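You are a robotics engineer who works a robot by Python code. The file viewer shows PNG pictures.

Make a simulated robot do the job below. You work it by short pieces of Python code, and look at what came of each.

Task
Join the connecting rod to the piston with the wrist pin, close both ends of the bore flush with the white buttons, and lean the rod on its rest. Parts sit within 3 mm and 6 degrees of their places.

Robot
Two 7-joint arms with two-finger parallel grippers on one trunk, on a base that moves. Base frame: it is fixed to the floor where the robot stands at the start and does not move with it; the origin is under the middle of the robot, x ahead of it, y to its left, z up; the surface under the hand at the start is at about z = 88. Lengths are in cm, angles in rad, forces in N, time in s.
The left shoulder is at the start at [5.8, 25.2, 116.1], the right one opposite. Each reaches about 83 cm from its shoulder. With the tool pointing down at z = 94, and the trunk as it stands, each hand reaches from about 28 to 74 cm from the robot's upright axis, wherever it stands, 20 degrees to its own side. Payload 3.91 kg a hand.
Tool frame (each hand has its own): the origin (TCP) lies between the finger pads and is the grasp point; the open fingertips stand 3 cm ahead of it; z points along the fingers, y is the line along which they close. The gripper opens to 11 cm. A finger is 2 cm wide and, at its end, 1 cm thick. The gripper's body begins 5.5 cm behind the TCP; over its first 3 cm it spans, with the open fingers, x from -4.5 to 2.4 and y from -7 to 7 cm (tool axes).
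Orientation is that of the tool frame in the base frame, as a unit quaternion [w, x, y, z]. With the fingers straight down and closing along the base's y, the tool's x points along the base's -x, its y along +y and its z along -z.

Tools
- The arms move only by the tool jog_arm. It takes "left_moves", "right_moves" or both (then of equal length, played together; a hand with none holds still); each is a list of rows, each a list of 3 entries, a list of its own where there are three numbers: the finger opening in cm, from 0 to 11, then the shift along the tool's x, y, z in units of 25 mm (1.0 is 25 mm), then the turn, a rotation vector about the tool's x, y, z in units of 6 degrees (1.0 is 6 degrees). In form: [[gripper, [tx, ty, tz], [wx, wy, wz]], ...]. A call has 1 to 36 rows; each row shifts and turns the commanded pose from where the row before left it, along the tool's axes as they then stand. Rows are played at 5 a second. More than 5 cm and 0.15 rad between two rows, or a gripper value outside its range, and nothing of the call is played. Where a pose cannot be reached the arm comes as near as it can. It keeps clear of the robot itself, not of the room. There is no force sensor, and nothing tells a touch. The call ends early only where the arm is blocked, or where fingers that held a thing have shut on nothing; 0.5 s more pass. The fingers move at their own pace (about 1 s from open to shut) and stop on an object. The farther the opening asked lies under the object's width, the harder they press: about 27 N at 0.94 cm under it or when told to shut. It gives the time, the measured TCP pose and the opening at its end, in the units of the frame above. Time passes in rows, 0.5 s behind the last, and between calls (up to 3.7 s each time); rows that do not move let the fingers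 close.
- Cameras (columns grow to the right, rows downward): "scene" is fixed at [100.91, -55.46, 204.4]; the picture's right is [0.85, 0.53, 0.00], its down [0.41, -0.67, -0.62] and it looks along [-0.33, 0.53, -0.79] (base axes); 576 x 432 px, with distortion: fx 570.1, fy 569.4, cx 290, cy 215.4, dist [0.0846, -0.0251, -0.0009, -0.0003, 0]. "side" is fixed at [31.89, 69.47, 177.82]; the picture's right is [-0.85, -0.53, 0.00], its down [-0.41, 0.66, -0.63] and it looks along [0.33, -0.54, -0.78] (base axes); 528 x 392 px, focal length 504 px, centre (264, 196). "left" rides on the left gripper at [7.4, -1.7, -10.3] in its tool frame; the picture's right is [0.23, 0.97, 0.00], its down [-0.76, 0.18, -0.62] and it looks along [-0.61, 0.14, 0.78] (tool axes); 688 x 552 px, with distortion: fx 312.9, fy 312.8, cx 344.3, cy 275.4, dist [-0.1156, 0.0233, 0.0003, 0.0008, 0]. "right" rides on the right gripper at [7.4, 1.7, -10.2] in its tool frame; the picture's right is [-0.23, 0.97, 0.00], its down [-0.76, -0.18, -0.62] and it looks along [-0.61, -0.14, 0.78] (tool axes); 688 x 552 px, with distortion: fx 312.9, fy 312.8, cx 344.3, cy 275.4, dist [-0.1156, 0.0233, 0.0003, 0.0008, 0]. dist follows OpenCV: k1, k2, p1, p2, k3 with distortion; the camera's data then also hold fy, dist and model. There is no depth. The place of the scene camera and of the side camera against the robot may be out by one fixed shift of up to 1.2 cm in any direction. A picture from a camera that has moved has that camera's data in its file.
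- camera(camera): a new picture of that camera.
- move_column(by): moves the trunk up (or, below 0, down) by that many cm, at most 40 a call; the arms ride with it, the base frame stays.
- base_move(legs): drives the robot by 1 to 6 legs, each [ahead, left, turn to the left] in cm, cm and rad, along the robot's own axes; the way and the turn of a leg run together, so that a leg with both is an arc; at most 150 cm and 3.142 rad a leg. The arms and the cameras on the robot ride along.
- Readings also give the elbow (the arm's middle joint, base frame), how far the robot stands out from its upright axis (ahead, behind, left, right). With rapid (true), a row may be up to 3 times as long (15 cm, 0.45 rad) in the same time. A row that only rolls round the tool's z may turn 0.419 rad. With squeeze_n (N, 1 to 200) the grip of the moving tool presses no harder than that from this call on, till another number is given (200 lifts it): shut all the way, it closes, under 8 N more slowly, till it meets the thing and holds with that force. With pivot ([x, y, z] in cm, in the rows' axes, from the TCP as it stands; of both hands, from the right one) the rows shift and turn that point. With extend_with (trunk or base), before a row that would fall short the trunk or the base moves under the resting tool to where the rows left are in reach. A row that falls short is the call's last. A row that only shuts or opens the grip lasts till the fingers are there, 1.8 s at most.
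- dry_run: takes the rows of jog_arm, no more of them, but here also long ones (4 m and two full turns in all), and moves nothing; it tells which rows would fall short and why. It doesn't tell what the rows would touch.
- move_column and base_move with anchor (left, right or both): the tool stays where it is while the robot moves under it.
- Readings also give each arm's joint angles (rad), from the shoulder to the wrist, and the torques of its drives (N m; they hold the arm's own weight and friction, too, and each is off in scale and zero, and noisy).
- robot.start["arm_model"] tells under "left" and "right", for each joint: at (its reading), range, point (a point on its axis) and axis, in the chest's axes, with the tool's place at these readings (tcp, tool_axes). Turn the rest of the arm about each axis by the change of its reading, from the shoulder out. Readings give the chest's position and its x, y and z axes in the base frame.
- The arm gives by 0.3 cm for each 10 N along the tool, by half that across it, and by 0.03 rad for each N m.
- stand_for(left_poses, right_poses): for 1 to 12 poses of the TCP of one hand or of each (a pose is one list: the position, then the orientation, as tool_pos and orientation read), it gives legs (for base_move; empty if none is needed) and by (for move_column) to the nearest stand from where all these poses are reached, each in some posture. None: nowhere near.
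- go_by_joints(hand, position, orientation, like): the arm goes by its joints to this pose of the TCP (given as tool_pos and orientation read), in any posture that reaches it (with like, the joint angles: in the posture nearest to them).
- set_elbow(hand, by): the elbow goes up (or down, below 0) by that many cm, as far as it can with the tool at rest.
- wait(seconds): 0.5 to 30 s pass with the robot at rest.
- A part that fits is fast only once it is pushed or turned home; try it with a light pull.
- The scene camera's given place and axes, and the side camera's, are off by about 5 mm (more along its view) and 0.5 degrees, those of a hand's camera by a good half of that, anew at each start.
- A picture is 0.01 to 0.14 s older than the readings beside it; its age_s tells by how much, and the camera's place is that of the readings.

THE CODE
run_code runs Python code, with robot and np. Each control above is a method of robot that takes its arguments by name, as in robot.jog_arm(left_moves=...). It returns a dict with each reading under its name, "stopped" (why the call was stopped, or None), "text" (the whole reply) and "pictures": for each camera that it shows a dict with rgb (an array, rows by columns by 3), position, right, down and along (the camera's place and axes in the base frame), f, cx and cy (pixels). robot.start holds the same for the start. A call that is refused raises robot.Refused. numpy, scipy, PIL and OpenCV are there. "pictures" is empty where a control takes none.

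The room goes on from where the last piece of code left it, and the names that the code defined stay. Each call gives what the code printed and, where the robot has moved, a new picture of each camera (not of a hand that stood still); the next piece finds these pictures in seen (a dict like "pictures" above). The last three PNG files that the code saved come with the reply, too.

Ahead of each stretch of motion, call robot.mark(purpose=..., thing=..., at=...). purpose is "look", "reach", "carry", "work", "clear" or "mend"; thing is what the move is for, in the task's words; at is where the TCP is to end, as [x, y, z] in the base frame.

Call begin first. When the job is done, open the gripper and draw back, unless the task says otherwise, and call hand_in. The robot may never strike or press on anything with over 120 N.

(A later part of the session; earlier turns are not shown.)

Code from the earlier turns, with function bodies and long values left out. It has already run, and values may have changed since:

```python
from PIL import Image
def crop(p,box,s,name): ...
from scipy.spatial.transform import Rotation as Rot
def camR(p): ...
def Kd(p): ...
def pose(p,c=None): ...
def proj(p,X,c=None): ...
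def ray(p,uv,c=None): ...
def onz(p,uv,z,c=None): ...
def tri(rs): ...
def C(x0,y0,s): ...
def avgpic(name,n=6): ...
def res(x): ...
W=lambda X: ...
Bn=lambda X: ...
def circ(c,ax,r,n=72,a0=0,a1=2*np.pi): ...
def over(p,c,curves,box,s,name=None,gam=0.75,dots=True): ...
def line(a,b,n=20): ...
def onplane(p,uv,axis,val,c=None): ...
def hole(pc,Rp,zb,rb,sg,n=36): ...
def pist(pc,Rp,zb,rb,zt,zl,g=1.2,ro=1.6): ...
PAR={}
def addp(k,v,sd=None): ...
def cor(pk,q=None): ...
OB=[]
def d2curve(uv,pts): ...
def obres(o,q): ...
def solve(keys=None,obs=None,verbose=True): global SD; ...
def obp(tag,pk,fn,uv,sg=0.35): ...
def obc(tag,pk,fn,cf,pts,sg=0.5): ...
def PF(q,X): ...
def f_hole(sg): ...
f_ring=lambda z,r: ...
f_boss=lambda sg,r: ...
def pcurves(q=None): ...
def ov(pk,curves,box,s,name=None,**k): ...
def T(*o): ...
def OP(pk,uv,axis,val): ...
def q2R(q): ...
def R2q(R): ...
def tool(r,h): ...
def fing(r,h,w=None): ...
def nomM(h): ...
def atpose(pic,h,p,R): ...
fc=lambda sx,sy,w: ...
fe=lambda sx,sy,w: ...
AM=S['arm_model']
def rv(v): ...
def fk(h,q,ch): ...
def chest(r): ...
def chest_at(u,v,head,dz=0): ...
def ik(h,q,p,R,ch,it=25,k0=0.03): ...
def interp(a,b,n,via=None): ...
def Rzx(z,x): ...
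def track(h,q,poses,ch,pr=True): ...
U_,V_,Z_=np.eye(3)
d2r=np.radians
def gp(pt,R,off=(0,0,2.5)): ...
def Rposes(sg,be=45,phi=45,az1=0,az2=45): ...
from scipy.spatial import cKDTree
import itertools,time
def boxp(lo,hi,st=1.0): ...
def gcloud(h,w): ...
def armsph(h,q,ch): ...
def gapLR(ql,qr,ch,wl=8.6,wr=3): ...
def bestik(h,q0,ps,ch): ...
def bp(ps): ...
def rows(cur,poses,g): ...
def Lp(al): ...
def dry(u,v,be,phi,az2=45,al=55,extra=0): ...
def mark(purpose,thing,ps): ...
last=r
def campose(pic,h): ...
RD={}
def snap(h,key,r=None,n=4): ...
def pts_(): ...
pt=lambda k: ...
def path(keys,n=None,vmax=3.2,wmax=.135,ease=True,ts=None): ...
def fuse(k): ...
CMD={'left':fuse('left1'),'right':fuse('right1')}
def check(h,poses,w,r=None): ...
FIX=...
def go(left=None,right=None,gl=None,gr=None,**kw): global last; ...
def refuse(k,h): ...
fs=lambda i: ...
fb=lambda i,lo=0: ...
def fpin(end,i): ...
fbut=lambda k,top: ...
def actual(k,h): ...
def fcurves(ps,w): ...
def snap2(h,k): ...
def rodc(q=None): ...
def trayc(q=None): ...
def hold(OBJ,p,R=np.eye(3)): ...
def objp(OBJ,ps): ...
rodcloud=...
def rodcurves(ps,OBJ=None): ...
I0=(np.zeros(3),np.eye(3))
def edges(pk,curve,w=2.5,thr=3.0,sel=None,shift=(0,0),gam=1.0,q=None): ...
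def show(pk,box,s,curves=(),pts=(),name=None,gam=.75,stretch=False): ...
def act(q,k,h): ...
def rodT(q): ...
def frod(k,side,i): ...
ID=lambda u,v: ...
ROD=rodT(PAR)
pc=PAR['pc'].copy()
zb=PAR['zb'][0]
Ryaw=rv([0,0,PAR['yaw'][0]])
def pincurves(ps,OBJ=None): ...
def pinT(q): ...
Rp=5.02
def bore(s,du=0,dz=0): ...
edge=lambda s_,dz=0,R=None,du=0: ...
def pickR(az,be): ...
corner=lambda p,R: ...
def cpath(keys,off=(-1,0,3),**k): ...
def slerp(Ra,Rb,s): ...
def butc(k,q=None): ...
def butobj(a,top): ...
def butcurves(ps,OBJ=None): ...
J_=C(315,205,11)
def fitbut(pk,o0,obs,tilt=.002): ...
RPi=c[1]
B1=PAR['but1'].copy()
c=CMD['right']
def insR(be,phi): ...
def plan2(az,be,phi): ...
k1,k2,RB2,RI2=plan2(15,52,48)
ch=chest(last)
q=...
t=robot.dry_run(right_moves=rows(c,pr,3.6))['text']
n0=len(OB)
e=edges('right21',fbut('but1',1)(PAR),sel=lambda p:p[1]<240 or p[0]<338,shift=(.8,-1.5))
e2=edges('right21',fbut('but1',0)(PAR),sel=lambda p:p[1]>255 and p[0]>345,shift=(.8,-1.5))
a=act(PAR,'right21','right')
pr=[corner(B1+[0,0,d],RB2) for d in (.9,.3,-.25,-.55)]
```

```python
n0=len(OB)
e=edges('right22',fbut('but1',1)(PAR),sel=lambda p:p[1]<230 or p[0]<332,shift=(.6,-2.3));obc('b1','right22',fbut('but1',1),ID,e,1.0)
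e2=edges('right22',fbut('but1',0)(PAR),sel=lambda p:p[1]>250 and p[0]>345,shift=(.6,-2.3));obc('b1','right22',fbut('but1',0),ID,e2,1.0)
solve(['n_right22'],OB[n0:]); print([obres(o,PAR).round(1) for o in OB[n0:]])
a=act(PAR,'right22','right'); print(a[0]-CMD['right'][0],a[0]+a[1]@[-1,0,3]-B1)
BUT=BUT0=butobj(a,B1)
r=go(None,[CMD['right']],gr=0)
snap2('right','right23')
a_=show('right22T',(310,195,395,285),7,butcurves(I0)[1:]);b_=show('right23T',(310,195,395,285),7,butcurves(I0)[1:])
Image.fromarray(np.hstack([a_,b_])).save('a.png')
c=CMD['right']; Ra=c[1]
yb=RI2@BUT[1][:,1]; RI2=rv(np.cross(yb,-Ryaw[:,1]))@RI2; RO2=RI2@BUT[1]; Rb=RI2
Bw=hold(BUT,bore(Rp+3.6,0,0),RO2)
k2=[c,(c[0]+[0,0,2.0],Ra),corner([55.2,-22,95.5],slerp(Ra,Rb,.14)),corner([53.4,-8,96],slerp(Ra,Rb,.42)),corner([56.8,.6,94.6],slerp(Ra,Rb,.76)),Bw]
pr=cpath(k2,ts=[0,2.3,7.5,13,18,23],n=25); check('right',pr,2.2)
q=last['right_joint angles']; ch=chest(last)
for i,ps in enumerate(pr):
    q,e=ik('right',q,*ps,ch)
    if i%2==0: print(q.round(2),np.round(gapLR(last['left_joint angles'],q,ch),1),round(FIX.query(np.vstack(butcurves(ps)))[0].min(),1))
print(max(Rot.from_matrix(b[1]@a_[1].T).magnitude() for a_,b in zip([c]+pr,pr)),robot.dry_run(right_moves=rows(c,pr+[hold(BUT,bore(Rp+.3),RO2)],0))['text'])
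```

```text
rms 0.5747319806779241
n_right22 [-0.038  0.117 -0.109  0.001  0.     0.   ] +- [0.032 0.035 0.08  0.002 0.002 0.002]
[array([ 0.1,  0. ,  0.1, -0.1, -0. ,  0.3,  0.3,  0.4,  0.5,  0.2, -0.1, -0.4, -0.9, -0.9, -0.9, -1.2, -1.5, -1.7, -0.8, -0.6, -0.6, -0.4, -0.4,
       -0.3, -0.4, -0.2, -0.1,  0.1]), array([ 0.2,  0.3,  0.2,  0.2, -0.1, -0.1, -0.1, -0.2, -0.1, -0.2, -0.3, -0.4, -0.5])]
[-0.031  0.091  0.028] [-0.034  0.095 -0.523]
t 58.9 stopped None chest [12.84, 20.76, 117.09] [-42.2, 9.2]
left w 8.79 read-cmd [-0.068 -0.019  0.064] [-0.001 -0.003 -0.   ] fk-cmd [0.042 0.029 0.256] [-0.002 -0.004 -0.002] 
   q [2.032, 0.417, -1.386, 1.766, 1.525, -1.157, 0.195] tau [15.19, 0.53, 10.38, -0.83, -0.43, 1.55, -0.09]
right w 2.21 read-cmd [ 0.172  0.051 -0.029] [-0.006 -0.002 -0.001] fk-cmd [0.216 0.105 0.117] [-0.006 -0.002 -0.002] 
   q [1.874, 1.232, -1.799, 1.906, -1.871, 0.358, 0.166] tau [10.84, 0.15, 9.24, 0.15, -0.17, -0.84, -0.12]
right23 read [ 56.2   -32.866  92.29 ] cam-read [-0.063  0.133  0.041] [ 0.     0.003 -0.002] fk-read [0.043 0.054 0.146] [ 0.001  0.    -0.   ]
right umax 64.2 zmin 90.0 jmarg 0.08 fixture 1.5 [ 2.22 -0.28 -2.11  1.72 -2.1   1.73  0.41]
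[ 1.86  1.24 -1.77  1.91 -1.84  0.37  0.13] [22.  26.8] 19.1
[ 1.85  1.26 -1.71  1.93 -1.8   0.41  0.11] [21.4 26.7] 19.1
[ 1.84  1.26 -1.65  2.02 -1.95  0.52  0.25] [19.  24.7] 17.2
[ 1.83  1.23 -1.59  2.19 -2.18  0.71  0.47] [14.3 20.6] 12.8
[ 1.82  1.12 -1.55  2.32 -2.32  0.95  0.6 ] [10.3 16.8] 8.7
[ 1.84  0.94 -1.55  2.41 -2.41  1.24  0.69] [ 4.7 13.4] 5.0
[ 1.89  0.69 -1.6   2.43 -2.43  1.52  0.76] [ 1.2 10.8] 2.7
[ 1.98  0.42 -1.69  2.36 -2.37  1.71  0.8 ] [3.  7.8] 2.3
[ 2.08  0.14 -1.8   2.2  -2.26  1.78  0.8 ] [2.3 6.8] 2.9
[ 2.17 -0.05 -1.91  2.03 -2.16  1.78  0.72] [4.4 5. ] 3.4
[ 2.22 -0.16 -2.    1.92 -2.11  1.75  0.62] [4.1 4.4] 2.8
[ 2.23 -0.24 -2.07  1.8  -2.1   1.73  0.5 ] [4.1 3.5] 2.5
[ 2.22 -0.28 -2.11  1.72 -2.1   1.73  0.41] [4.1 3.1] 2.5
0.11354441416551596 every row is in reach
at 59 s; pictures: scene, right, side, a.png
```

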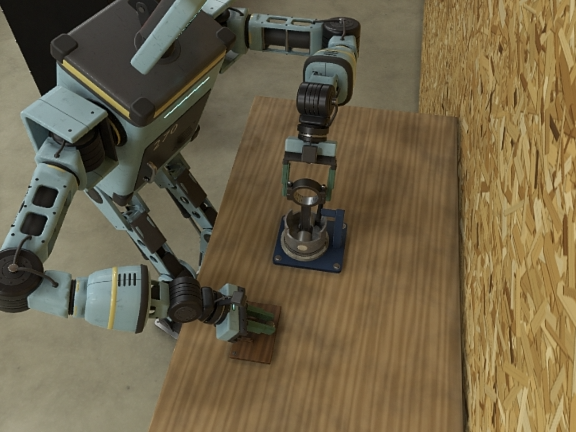

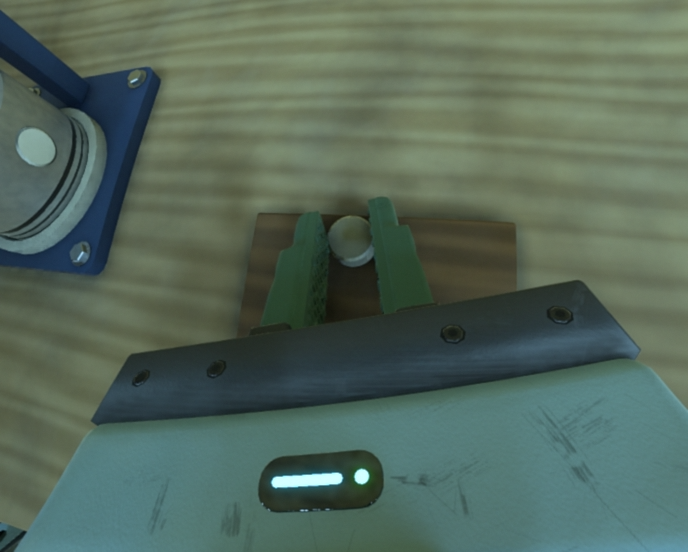

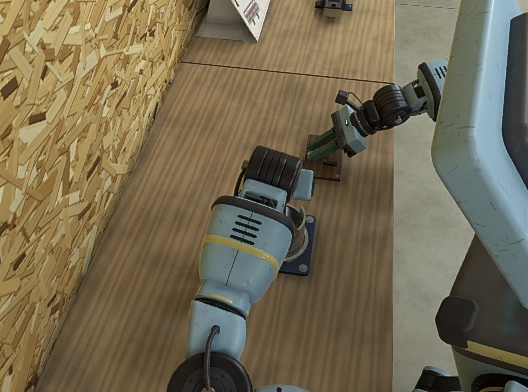

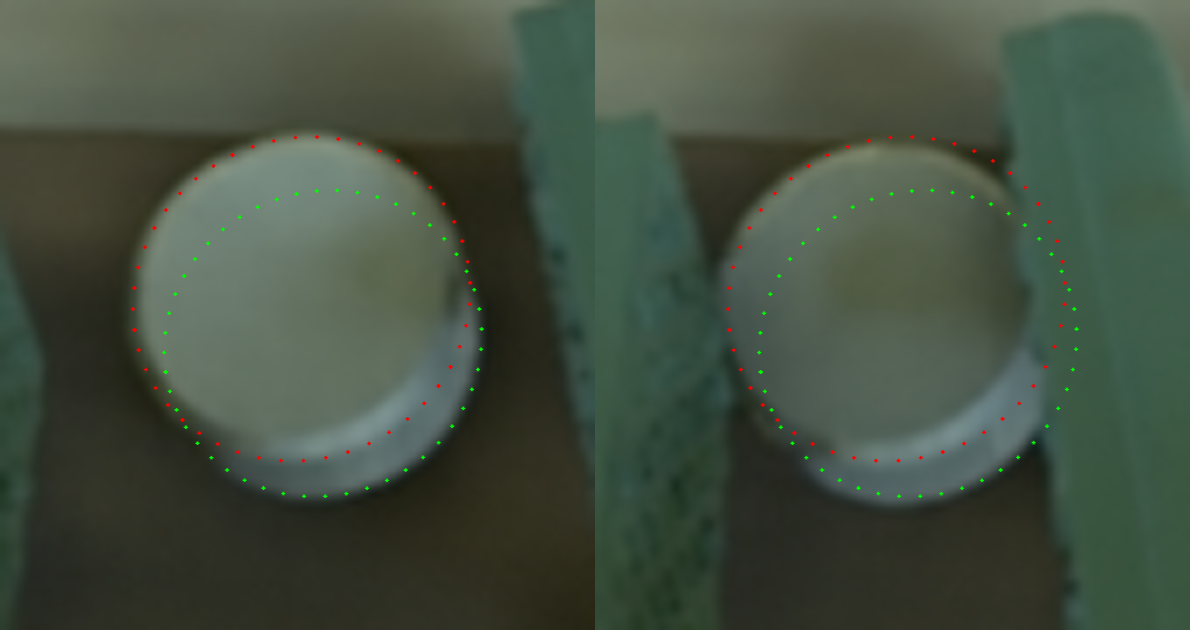

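```python
pl_,Rl_,cl,rl=armsph('left',last['left_joint angles'],ch); o=objp(ROD,CMD['left'])
TL=cKDTree(np.vstack([gcloud('left',8.8)@CMD['left'][1].T+CMD['left'][0],rodcloud@o[1].T+o[0]])); GR=gcloud('right',2.3)[::2]; BC=np.vstack(butcurves(I0))[::4]
sh=fk('right',last['right_joint angles'],ch)[2][1]
def mk(x):
    vi=[([55.2,-22,95],.16),([53.4,-8,95],.45),([56.8,.6,94],.76)]
    return cpath([c,(c[0]+[0,0,2.0],Ra)]+[corner(np.array(p)+x[6*i:6*i+3],rv(x[6*i+3:6*i+6]*.1)@slerp(Ra,Rb,s_)) for i,(p,s_) in enumerate(vi)]+[Bw],ts=[0,2.3,7.5,13,18,23],n=25)
def score(x,pr_=False):
    P_=mk(x); g=[];f=[];d=[];z=[]
    for p,R in P_[6:]:
        X=GR@R.T+p; g.append(TL.query(X,distance_upper_bound=8)[0].min()); f.append(FIX.query(np.r_[X,BC@R.T+p],distance_upper_bound=5)[0].min()); d.append(np.linalg.norm(p-19*R[:,2]-sh)); z.append(X[:,2].min())
    g,f,d,z=map(min,(g,f,d,z))
    if pr_: print(g,f,d,z)
    return 3*max(0,3.6-g)**2+5*max(0,1.9-f)**2+max(0,23.2-d)**2+5*max(0,90.4-z)**2+.03*x@x
rng=np.random.default_rng(0); x=np.zeros(18); best=score(x,True); t0=time.time()
while time.time()-t0<25:
    y=x+rng.normal(size=18)*.35*(rng.random(18)<.35); s_=score(y)
    if s_<best: x,best=y,s_
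print(x,best); score(x,True); pr=mk(x); check('right',pr,2.2)
print(max(Rot.from_matrix(b[1]@a_[1].T).magnitude() for a_,b in zip([c]+pr,pr)),robot.dry_run(right_moves=rows(c,pr+[hold(BUT,bore(Rp+.3),RO2)],0))['text'])
```

```text
1.4516376405668832 1.864118750314691 28.160941721402935 90.5458637325795
[-0.031 -0.111  0.131 -0.074  0.087  0.177 -0.57  -0.041 -0.164 -0.079 -0.919  0.605 -0.073 -0.034 -0.135  0.032  0.125  0.085] 0.050798823546719295
3.6072869809657377 2.4698801114236786 26.38329975477966 90.5458637325795
right umax 64.2 zmin 90.0 jmarg 0.03 fixture 2.2 [ 2.21 -0.28 -2.1   1.72 -2.11  1.75  0.41]
0.10646965740626982 every row is in reach
at 59 s; pictures: scene, side
```

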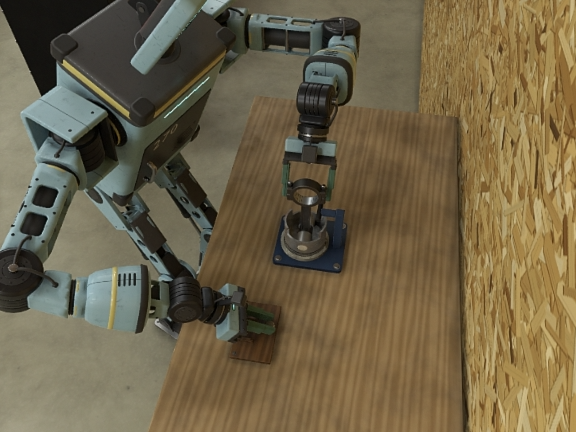

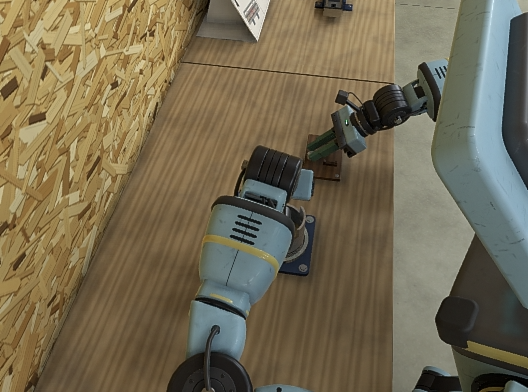

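```python
def score(x,pr_=False):
    P_=mk(x); g=[];f=[];d=[];z=[]
    for p,R in P_[6:]:
        X=GR@R.T+p; g.append(TL.query(X,distance_upper_bound=8)[0].min()); f.append(FIX.query(np.r_[X,BC@R.T+p],distance_upper_bound=5)[0].min()); d.append(np.linalg.norm(p-19*R[:,2]-sh)); z.append(X[:,2].min())
    g,f,d,z=map(min,(g,f,d,z))
    if pr_: print(g,f,d,z); return g,f,d,z
    return 3*max(0,3.3-g)**2+5*max(0,2.0-f)**2+max(0,27.8-d)**2+5*max(0,90.4-z)**2+.03*x@x
best=score(x); t0=time.time()
while time.time()-t0<20:
    y=x+rng.normal(size=18)*.3*(rng.random(18)<.35); s_=score(y)
    if s_<best: x,best=y,s_
g_,f_,d_,z_=score(x,True); print(x); pr=mk(x); check('right',pr,2.2); CARRY2=pr
t=robot.dry_run(right_moves=rows(c,pr+[hold(BUT,bore(Rp+.3),RO2)],0))['text']; print(t)
if 'every row' in t and g_>3 and f_>1.8:
    mark('carry','white button',hold(BUT,bore(Rp+.5),RO2))
    r=go(None,pr,gr=0)
    snap2('right','right24');snap('scene','scene24');snap('side','side24')
    ps=RD['right24']['pose']
    show('right24',(150,60,550,340),3,[f_hole(1)(PAR),f_ring('zl','Rp')(PAR),pts_()],name='a.png',stretch=True)
    show('right24',(315,205,405,300),11,name='b.png',stretch=True);
```

```text
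3.258921013361289 1.9742608908158463 27.627797166478985 90.5458637325795
[ 0.128 -0.028 -0.02   0.133  0.039  0.261  0.036 -0.001 -1.426  0.212 -0.369  1.472  0.104 -0.034 -0.012  0.153 -0.227 -0.425]
right umax 64.2 zmin 90.1 jmarg 0.07 fixture 1.5 [ 2.21 -0.27 -2.1   1.72 -2.11  1.75  0.41]
every row is in reach
t 64.4 stopped None chest [12.83, 20.75, 117.13] [-42.2, 9.2]
left w 8.79 read-cmd [-0.071 -0.029  0.054] [-0.001 -0.004 -0.003] fk-cmd [0.017 0.015 0.181] [-0.001 -0.003 -0.002] 
   q [2.03, 0.417, -1.388, 1.766, 1.525, -1.155, 0.195] tau [15.14, 0.84, 10.25, -0.51, -0.47, 1.51, -0.02]
right w 2.21 read-cmd [ 0.08   0.076 -0.229] [-0.004 -0.004  0.005] fk-cmd [ 0.019  0.024 -0.007] [-0.002 -0.004  0.004] 
   q [2.142, -0.243, -2.058, 1.724, -2.187, 1.808, 0.367] tau [13.52, 1.45, 7.46, -1.69, -0.72, 0.41, -0.03]
right24 read [60.619  3.216 93.91 ] cam-read [-0.133 -0.06   0.197] [ 0.003 -0.002 -0.004] fk-read [-0.061 -0.052  0.222] [ 0.002  0.    -0.   ]
at 64 s; pictures: scene, right, side, a.png, b.png
```

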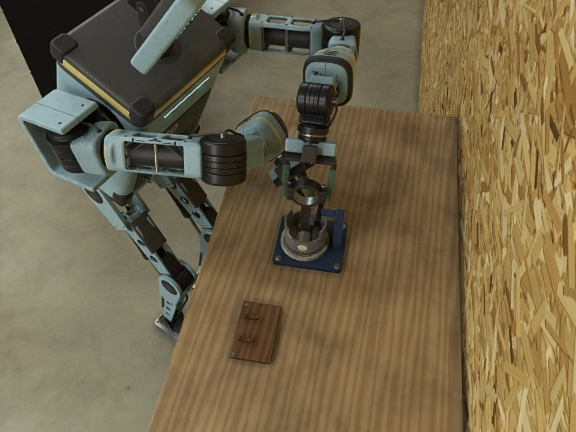

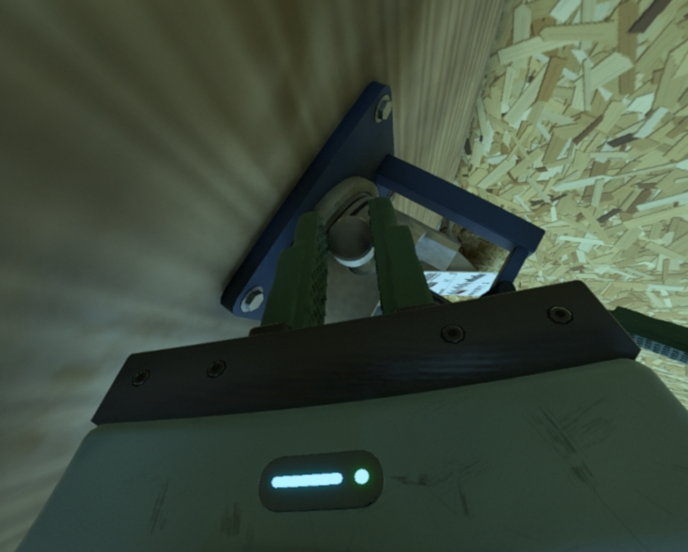

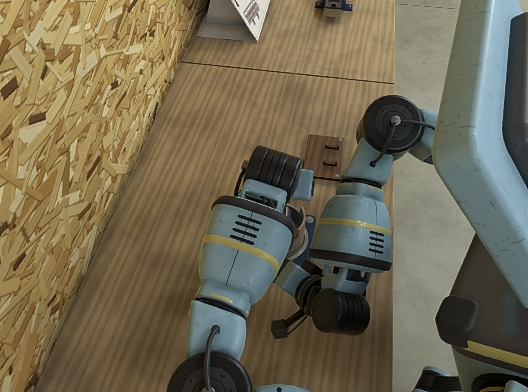

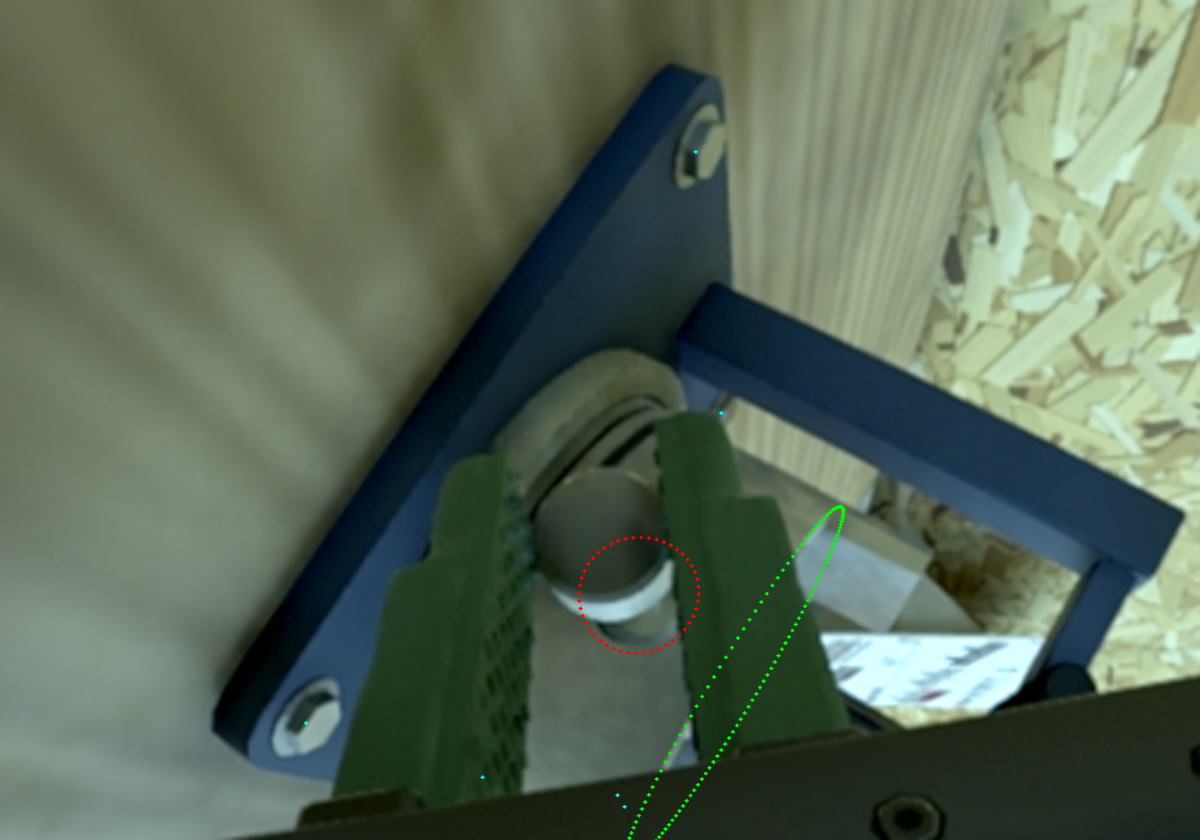

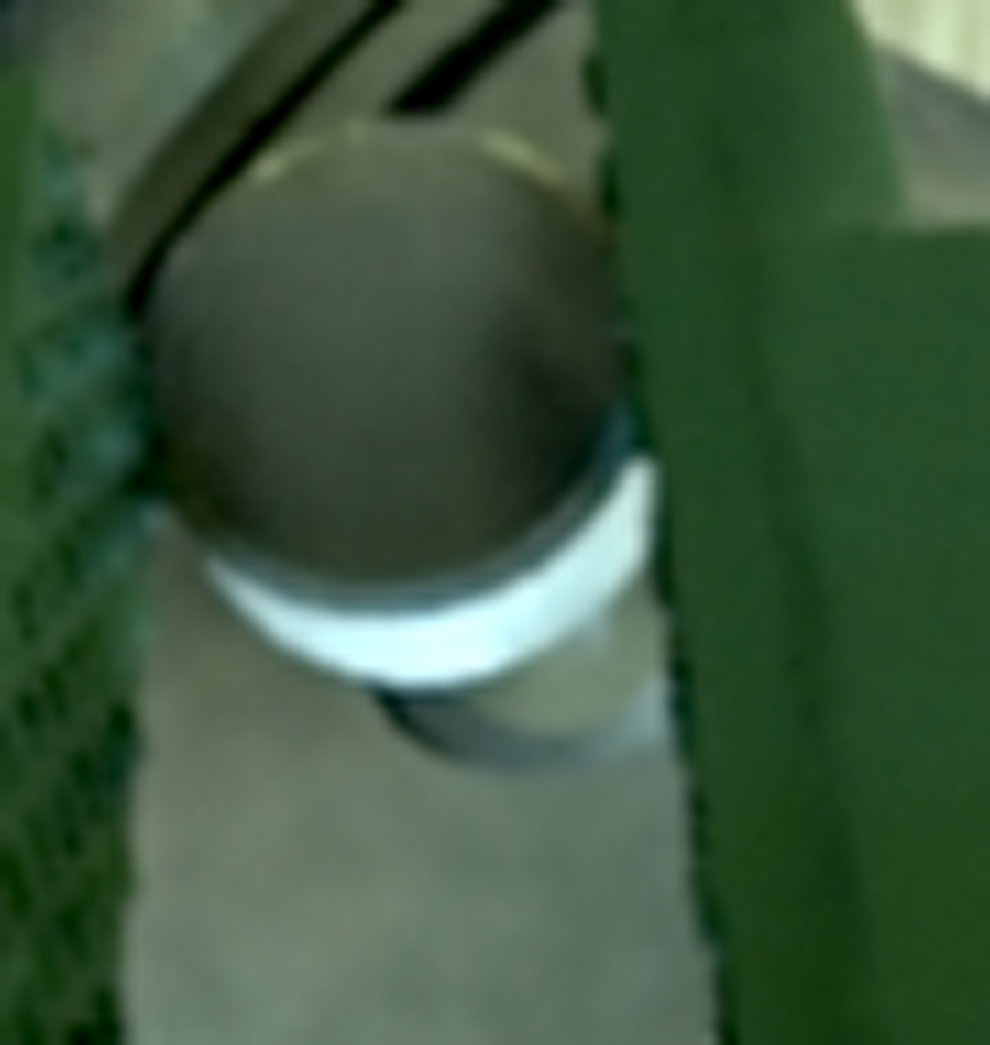

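```python
n0=len(OB); H_=C(150,60,3)
obp('b_fp','right24',pt('b_fp'),H_(699,146),1.0);obp('b_np','right24',pt('b_np'),H_(307,717),1.0)
obc('hole+','right24',f_hole(1),J_,[(378,706),(420,745),(480,769),(540,774),(600,765),(650,745)],.35)
solve(['n_right24'],OB[n0:]); print([obres(o,PAR).round(1) for o in OB[n0:]])
PAR['br'][0]=1.175
BUT=fitbut('right24T',BUT0,[(1,[J_(*p) for p in [(148,300),(190,228),(260,160),(350,120),(420,113),(510,135),(575,185),(170,510)]]),(2,[J_(*p) for p in [(260,632),(330,672),(410,688),(500,670),(580,627),(640,565)]])])
a=act(PAR,'right24','right'); o=objp(BUT,a); print(a[0]-CMD['right'][0],'button',Ryaw.T@(o[0]-[*pc,zb]),'axis',Ryaw.T@o[1][:,1],'corner',BUT[1].T@(np.array([-1,0,3])-BUT[0]))
CMD['right']=a
pr=[hold(BUT,bore(Rp+d),RO2) for d in (3.2,2.5,1.85,1.55)]
r=go(None,pr)
snap2('right','right25')
show('right25',(150,50,550,340),3,[f_hole(1)(PAR),f_ring('zl','Rp')(PAR),pts_()],name='a.png',stretch=True)
show('right25',(315,205,405,300),11,name='b.png',stretch=True);
```

```text
rms 0.4730249680111141
n_right24 [-0.075  0.102  0.022  0.001  0.001 -0.   ] +- [0.039 0.038 0.065 0.002 0.002 0.002]
[array([ 0.2, -0.2]), array([ 0.9, -0.1]), array([ 0.1, -0.1,  0.1,  0.2,  0. , -0.2])]
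rms 0.7342369269289284
buth [ 0.112 -0.027  0.057  0.    -0.    -0.   ] +- [0.014 0.035 0.017 0.002 0.001 0.002]
[array([-0.1, -0. , -0.4, -0.7, -0.8, -0.6,  0.2,  0.3]), array([-0.6, -0.6, -0.7, -0.2, -0.2, -0.4])]
[-0.122  0.006 -0.106] button [-0.229  8.655 -0.14 ] axis [ 0.002 -1.     0.002] corner [-0.011  0.55  -0.049]
t 65.5 stopped None chest [12.83, 20.75, 117.13] [-42.2, 9.2]
left w 8.79 read-cmd [-0.068 -0.019  0.054] [-0.001 -0.003 -0.   ] fk-cmd [0.03  0.009 0.265] [-0.002 -0.004 -0.002] 
   q [2.032, 0.417, -1.388, 1.766, 1.525, -1.155, 0.195] tau [15.21, 0.63, 10.39, -0.94, -0.42, 1.5, -0.09]
right w 2.21 read-cmd [ 0.123  0.022 -0.204] [-0.001  0.006  0.003] fk-cmd [ 0.112  0.013 -0.033] [0.    0.005 0.003] 
   q [2.155, -0.188, -2.07, 1.761, -2.197, 1.784, 0.358] tau [13.82, 0.95, 7.22, -1.94, -0.64, 0.48, -0.06]
right25 read [60.793  1.085 93.98 ] cam-read [-0.062  0.048  0.168] [ 0.001 -0.003 -0.002] fk-read [-0.011 -0.009  0.171] [ 0.002 -0.001 -0.   ]
at 66 s; pictures: scene, right, side, a.png, b.png
```

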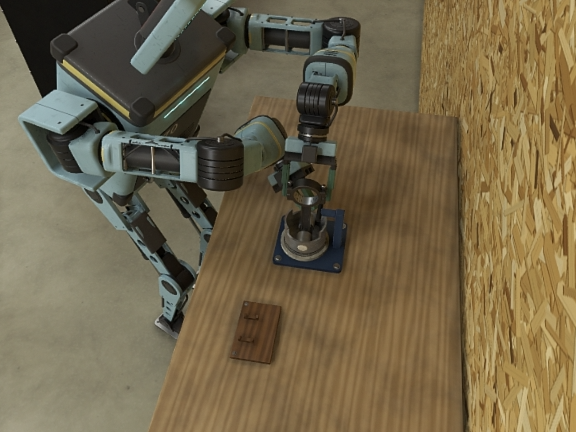

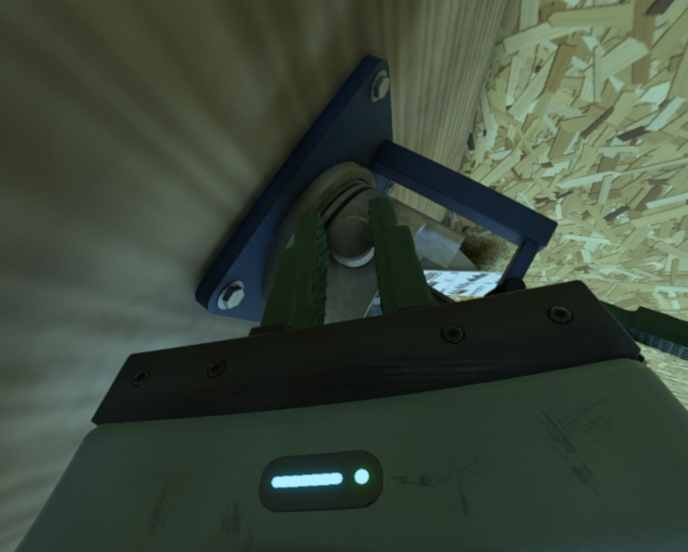

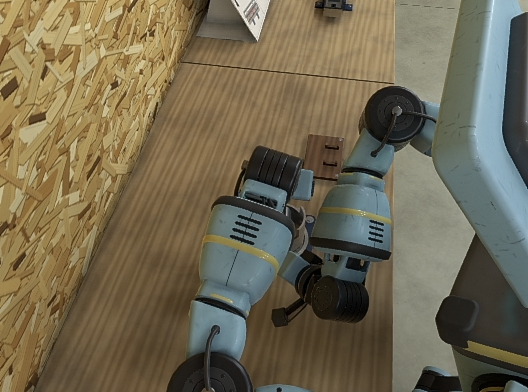

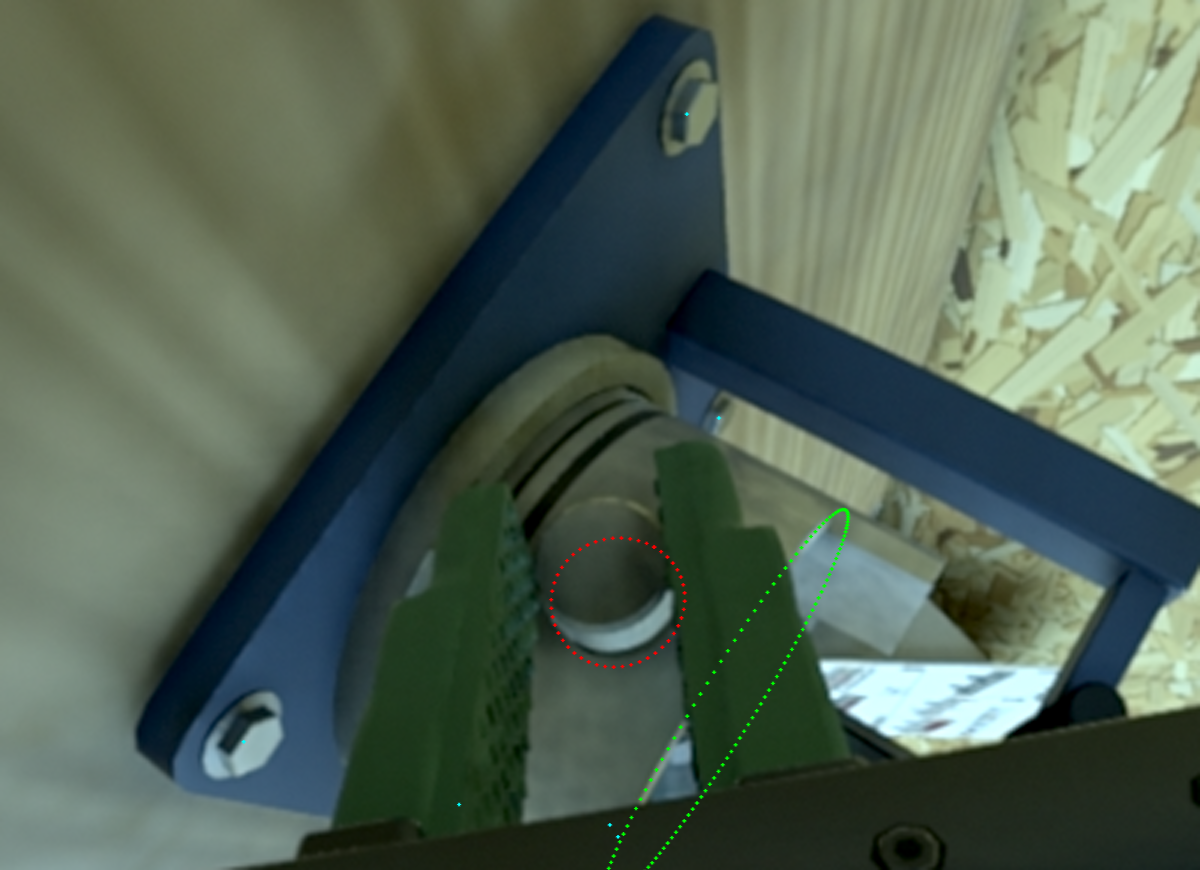

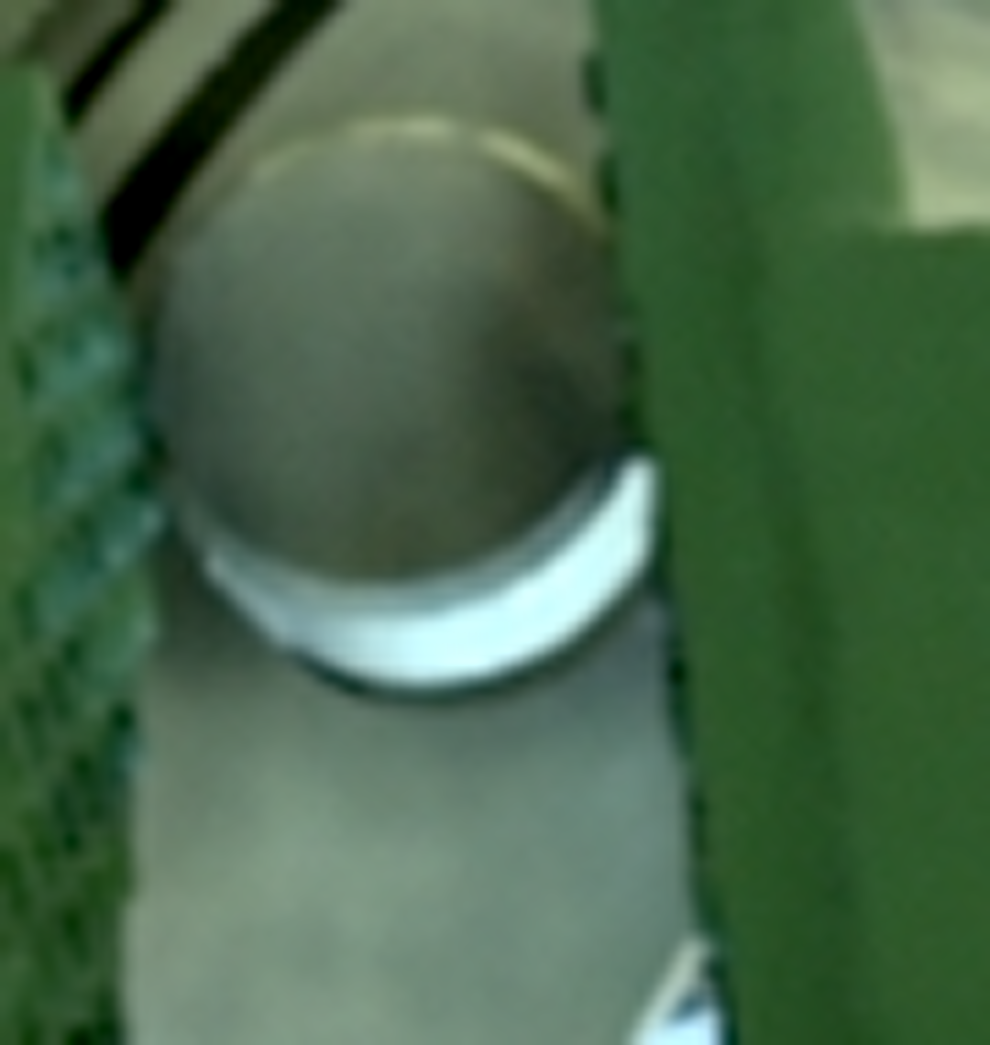

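```python
n0=len(OB); H_=C(150,50,3)
obp('b_fp','right25',pt('b_fp'),H_(688,108),1.0);obp('b_np','right25',pt('b_np'),H_(243,735),1.0)
obc('hole+','right25',f_hole(1),J_,[(315,680),(360,700),(430,708),(500,696),(580,650),(640,595)],.35)
solve(['n_right25'],OB[n0:]); print([obres(o,PAR).round(1) for o in OB[n0:]])
a=act(PAR,'right25','right'); o=objp(BUT,a); print(a[0]-CMD['right'][0],'front',Ryaw.T@(o[0]+o[1]@[0,1.25,0]-[*pc,zb]),'axis',Ryaw.T@o[1][:,1])
show('right25',(325,245,385,280),18,[f_hole(1)(PAR)],name='a.png',stretch=True,gam=.6);
```

```text
rms 0.5632429788488994
n_right25 [ 0.033  0.132 -0.026  0.001 -0.     0.   ] +- [0.034 0.035 0.059 0.002 0.002 0.002]
[array([-1.2, -0.3]), array([-0.5, -0.8]), array([-0. , -0.1,  0. ,  0.1,  0.4, -0.1])]
[-0.003  0.021  0.019] front [-0.003  5.342  0.017] axis [ 0.002 -1.     0.001]
at 66 s; pictures: a.png
```

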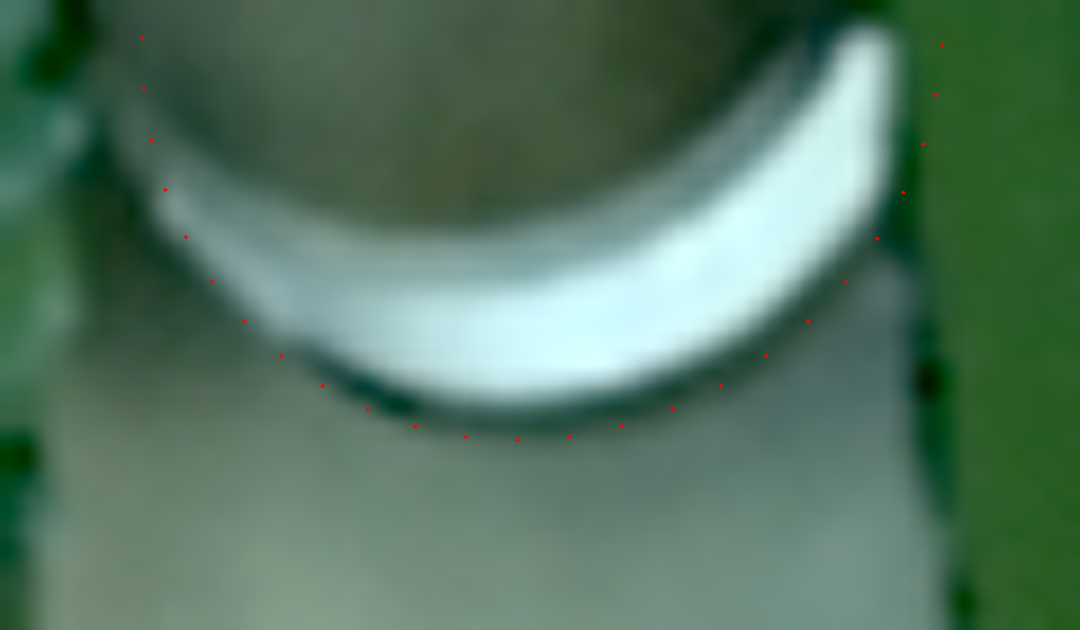

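```python
CMD['right']=a
pr=[hold(BUT,bore(Rp+1.25-d),RO2) for d in (-.18,0,.15,.35,.55,.73)]
mark('work','white button',pr[-1])
r=go(None,pr)
snap2('right','right26')
show('right26',(150,30,550,340),3,[f_hole(1)(PAR),f_ring('zl','Rp')(PAR),pts_()],name='a.png',stretch=True)
show('right26',(315,205,405,300),11,name='b.png',stretch=True);
```

```text
t 67.0 stopped None chest [12.83, 20.76, 117.13] [-42.2, 9.2]
left w 8.79 read-cmd [-0.064 -0.01   0.054] [-0.001 -0.003 -0.   ] fk-cmd [0.041 0.046 0.248] [-0.    -0.005 -0.002] 
   q [2.032, 0.417, -1.388, 1.766, 1.525, -1.157, 0.195] tau [15.27, 0.68, 10.2, -0.96, -0.39, 1.5, -0.05]
right w 2.21 read-cmd [ 0.055  0.181 -0.184] [ 0.002 -0.003 -0.007] fk-cmd [0.185 0.05  0.079] [-0.001 -0.006 -0.004] 
   q [2.161, -0.166, -2.079, 1.778, -2.208, 1.782, 0.368] tau [13.63, 0.92, 7.25, -1.79, -0.37, 0.52, -0.03]
right26 read [60.733  0.215 94.   ] cam-read [ 0.051 -0.026  0.198] [-0.001 -0.003  0.   ] fk-read [ 0.13  -0.131  0.263] [-0.003 -0.003  0.002]
at 67 s; pictures: scene, right, side, a.png, b.png
```

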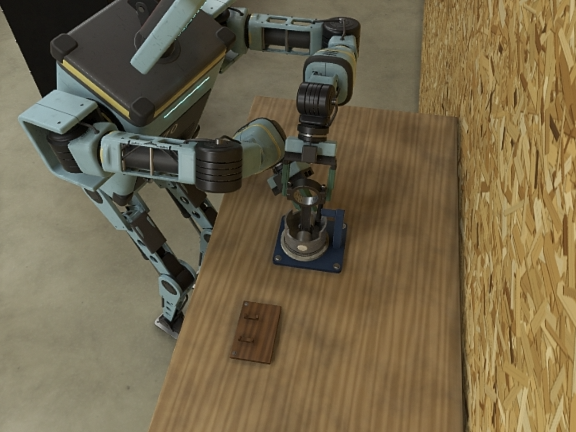

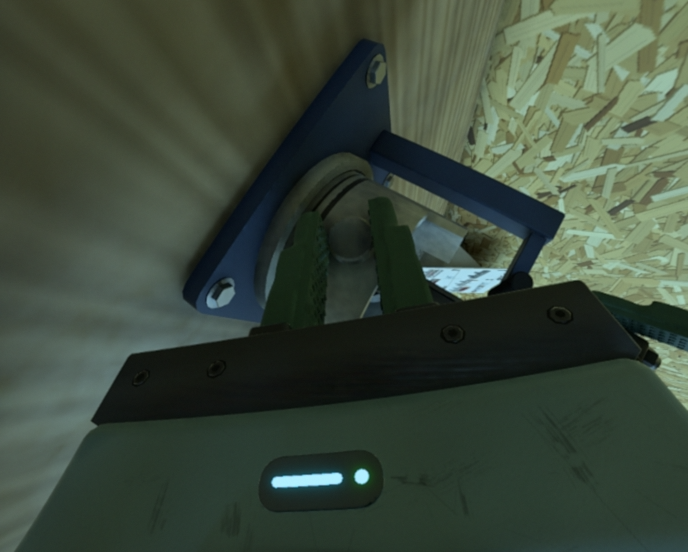

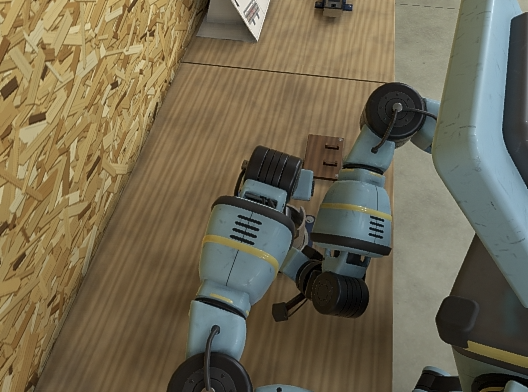

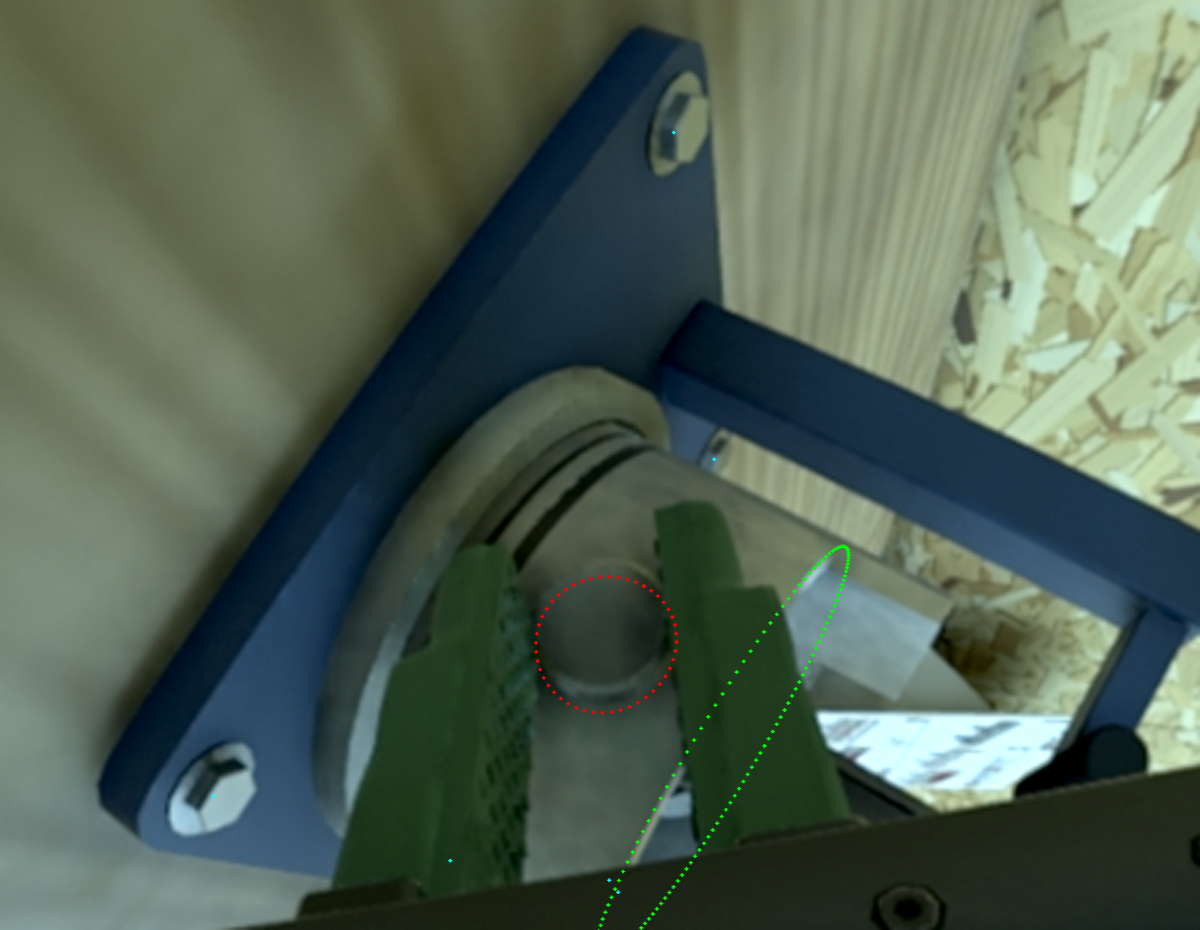

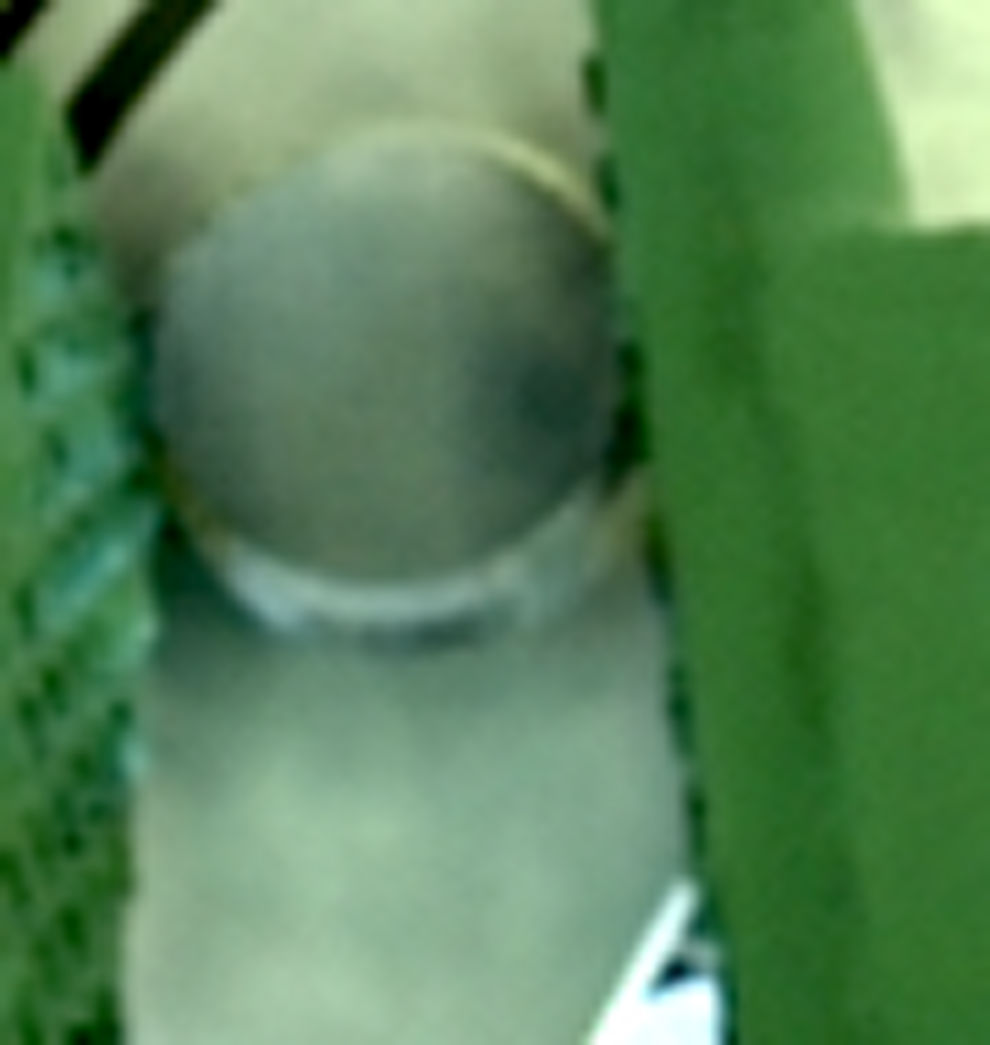

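```python
c=CMD['right']; RPj=c[1]; print(Ryaw.T@(c[0]+c[1]@[-1,0,3]-[*pc,zb]))
e2=lambda s_,dz=0:corner(bore(s_,0,dz),RPj)
mark('work','white button',e2(4.86))
pr=[c,e2(5.45,-.03),e2(6.0),e2(6.0),e2(5.7),e2(5.35),e2(5.08),e2(4.86)]
r=go(None,pr,gr=[3.0]*3+[1.3]*5)
snap2('right','right27');snap('scene','scene27')
show('right27',(150,30,550,340),3,[f_hole(1)(PAR),f_ring('zl','Rp')(PAR),pts_()],name='a.png',stretch=True)
show('right27',(315,205,405,300),11,name='b.png',stretch=True)
Image.fromarray(np.hstack([show(k,(285,232,318,262),18,stretch=True) for k in ('scene24','scene27')])).save('c.png')
```

```text
[ 0.044  4.99  -0.024]
t 69.7 stopped None chest [12.83, 20.76, 117.13] [-42.2, 9.2]
left w 8.79 read-cmd [-0.077 -0.016  0.064] [-0.002 -0.006  0.001] fk-cmd [0.043 0.05  0.25 ] [-0.    -0.005 -0.001] 
   q [2.032, 0.417, -1.388, 1.766, 1.525, -1.157, 0.195] tau [14.85, 0.71, 10.29, -0.59, -0.55, 1.69, -0.07]
right w 1.32 read-cmd [ 0.101  0.105 -0.108] [-0.    -0.004 -0.006] fk-cmd [0.119 0.082 0.022] [ 0.    -0.004 -0.004] 
   q [2.161, -0.162, -2.079, 1.784, -2.208, 1.782, 0.37] tau [13.36, 2.02, 6.9, -2.41, -0.67, 0.42, -0.01]
right27 read [60.736  0.009 94.1  ] cam-read [-0.027  0.005  0.092] [ 0.001 -0.001 -0.001] fk-read [ 0.018 -0.023  0.13 ] [ 0.001 -0.     0.001]
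at 70 s; pictures: scene, right, side, a.png, b.png, c.png
```

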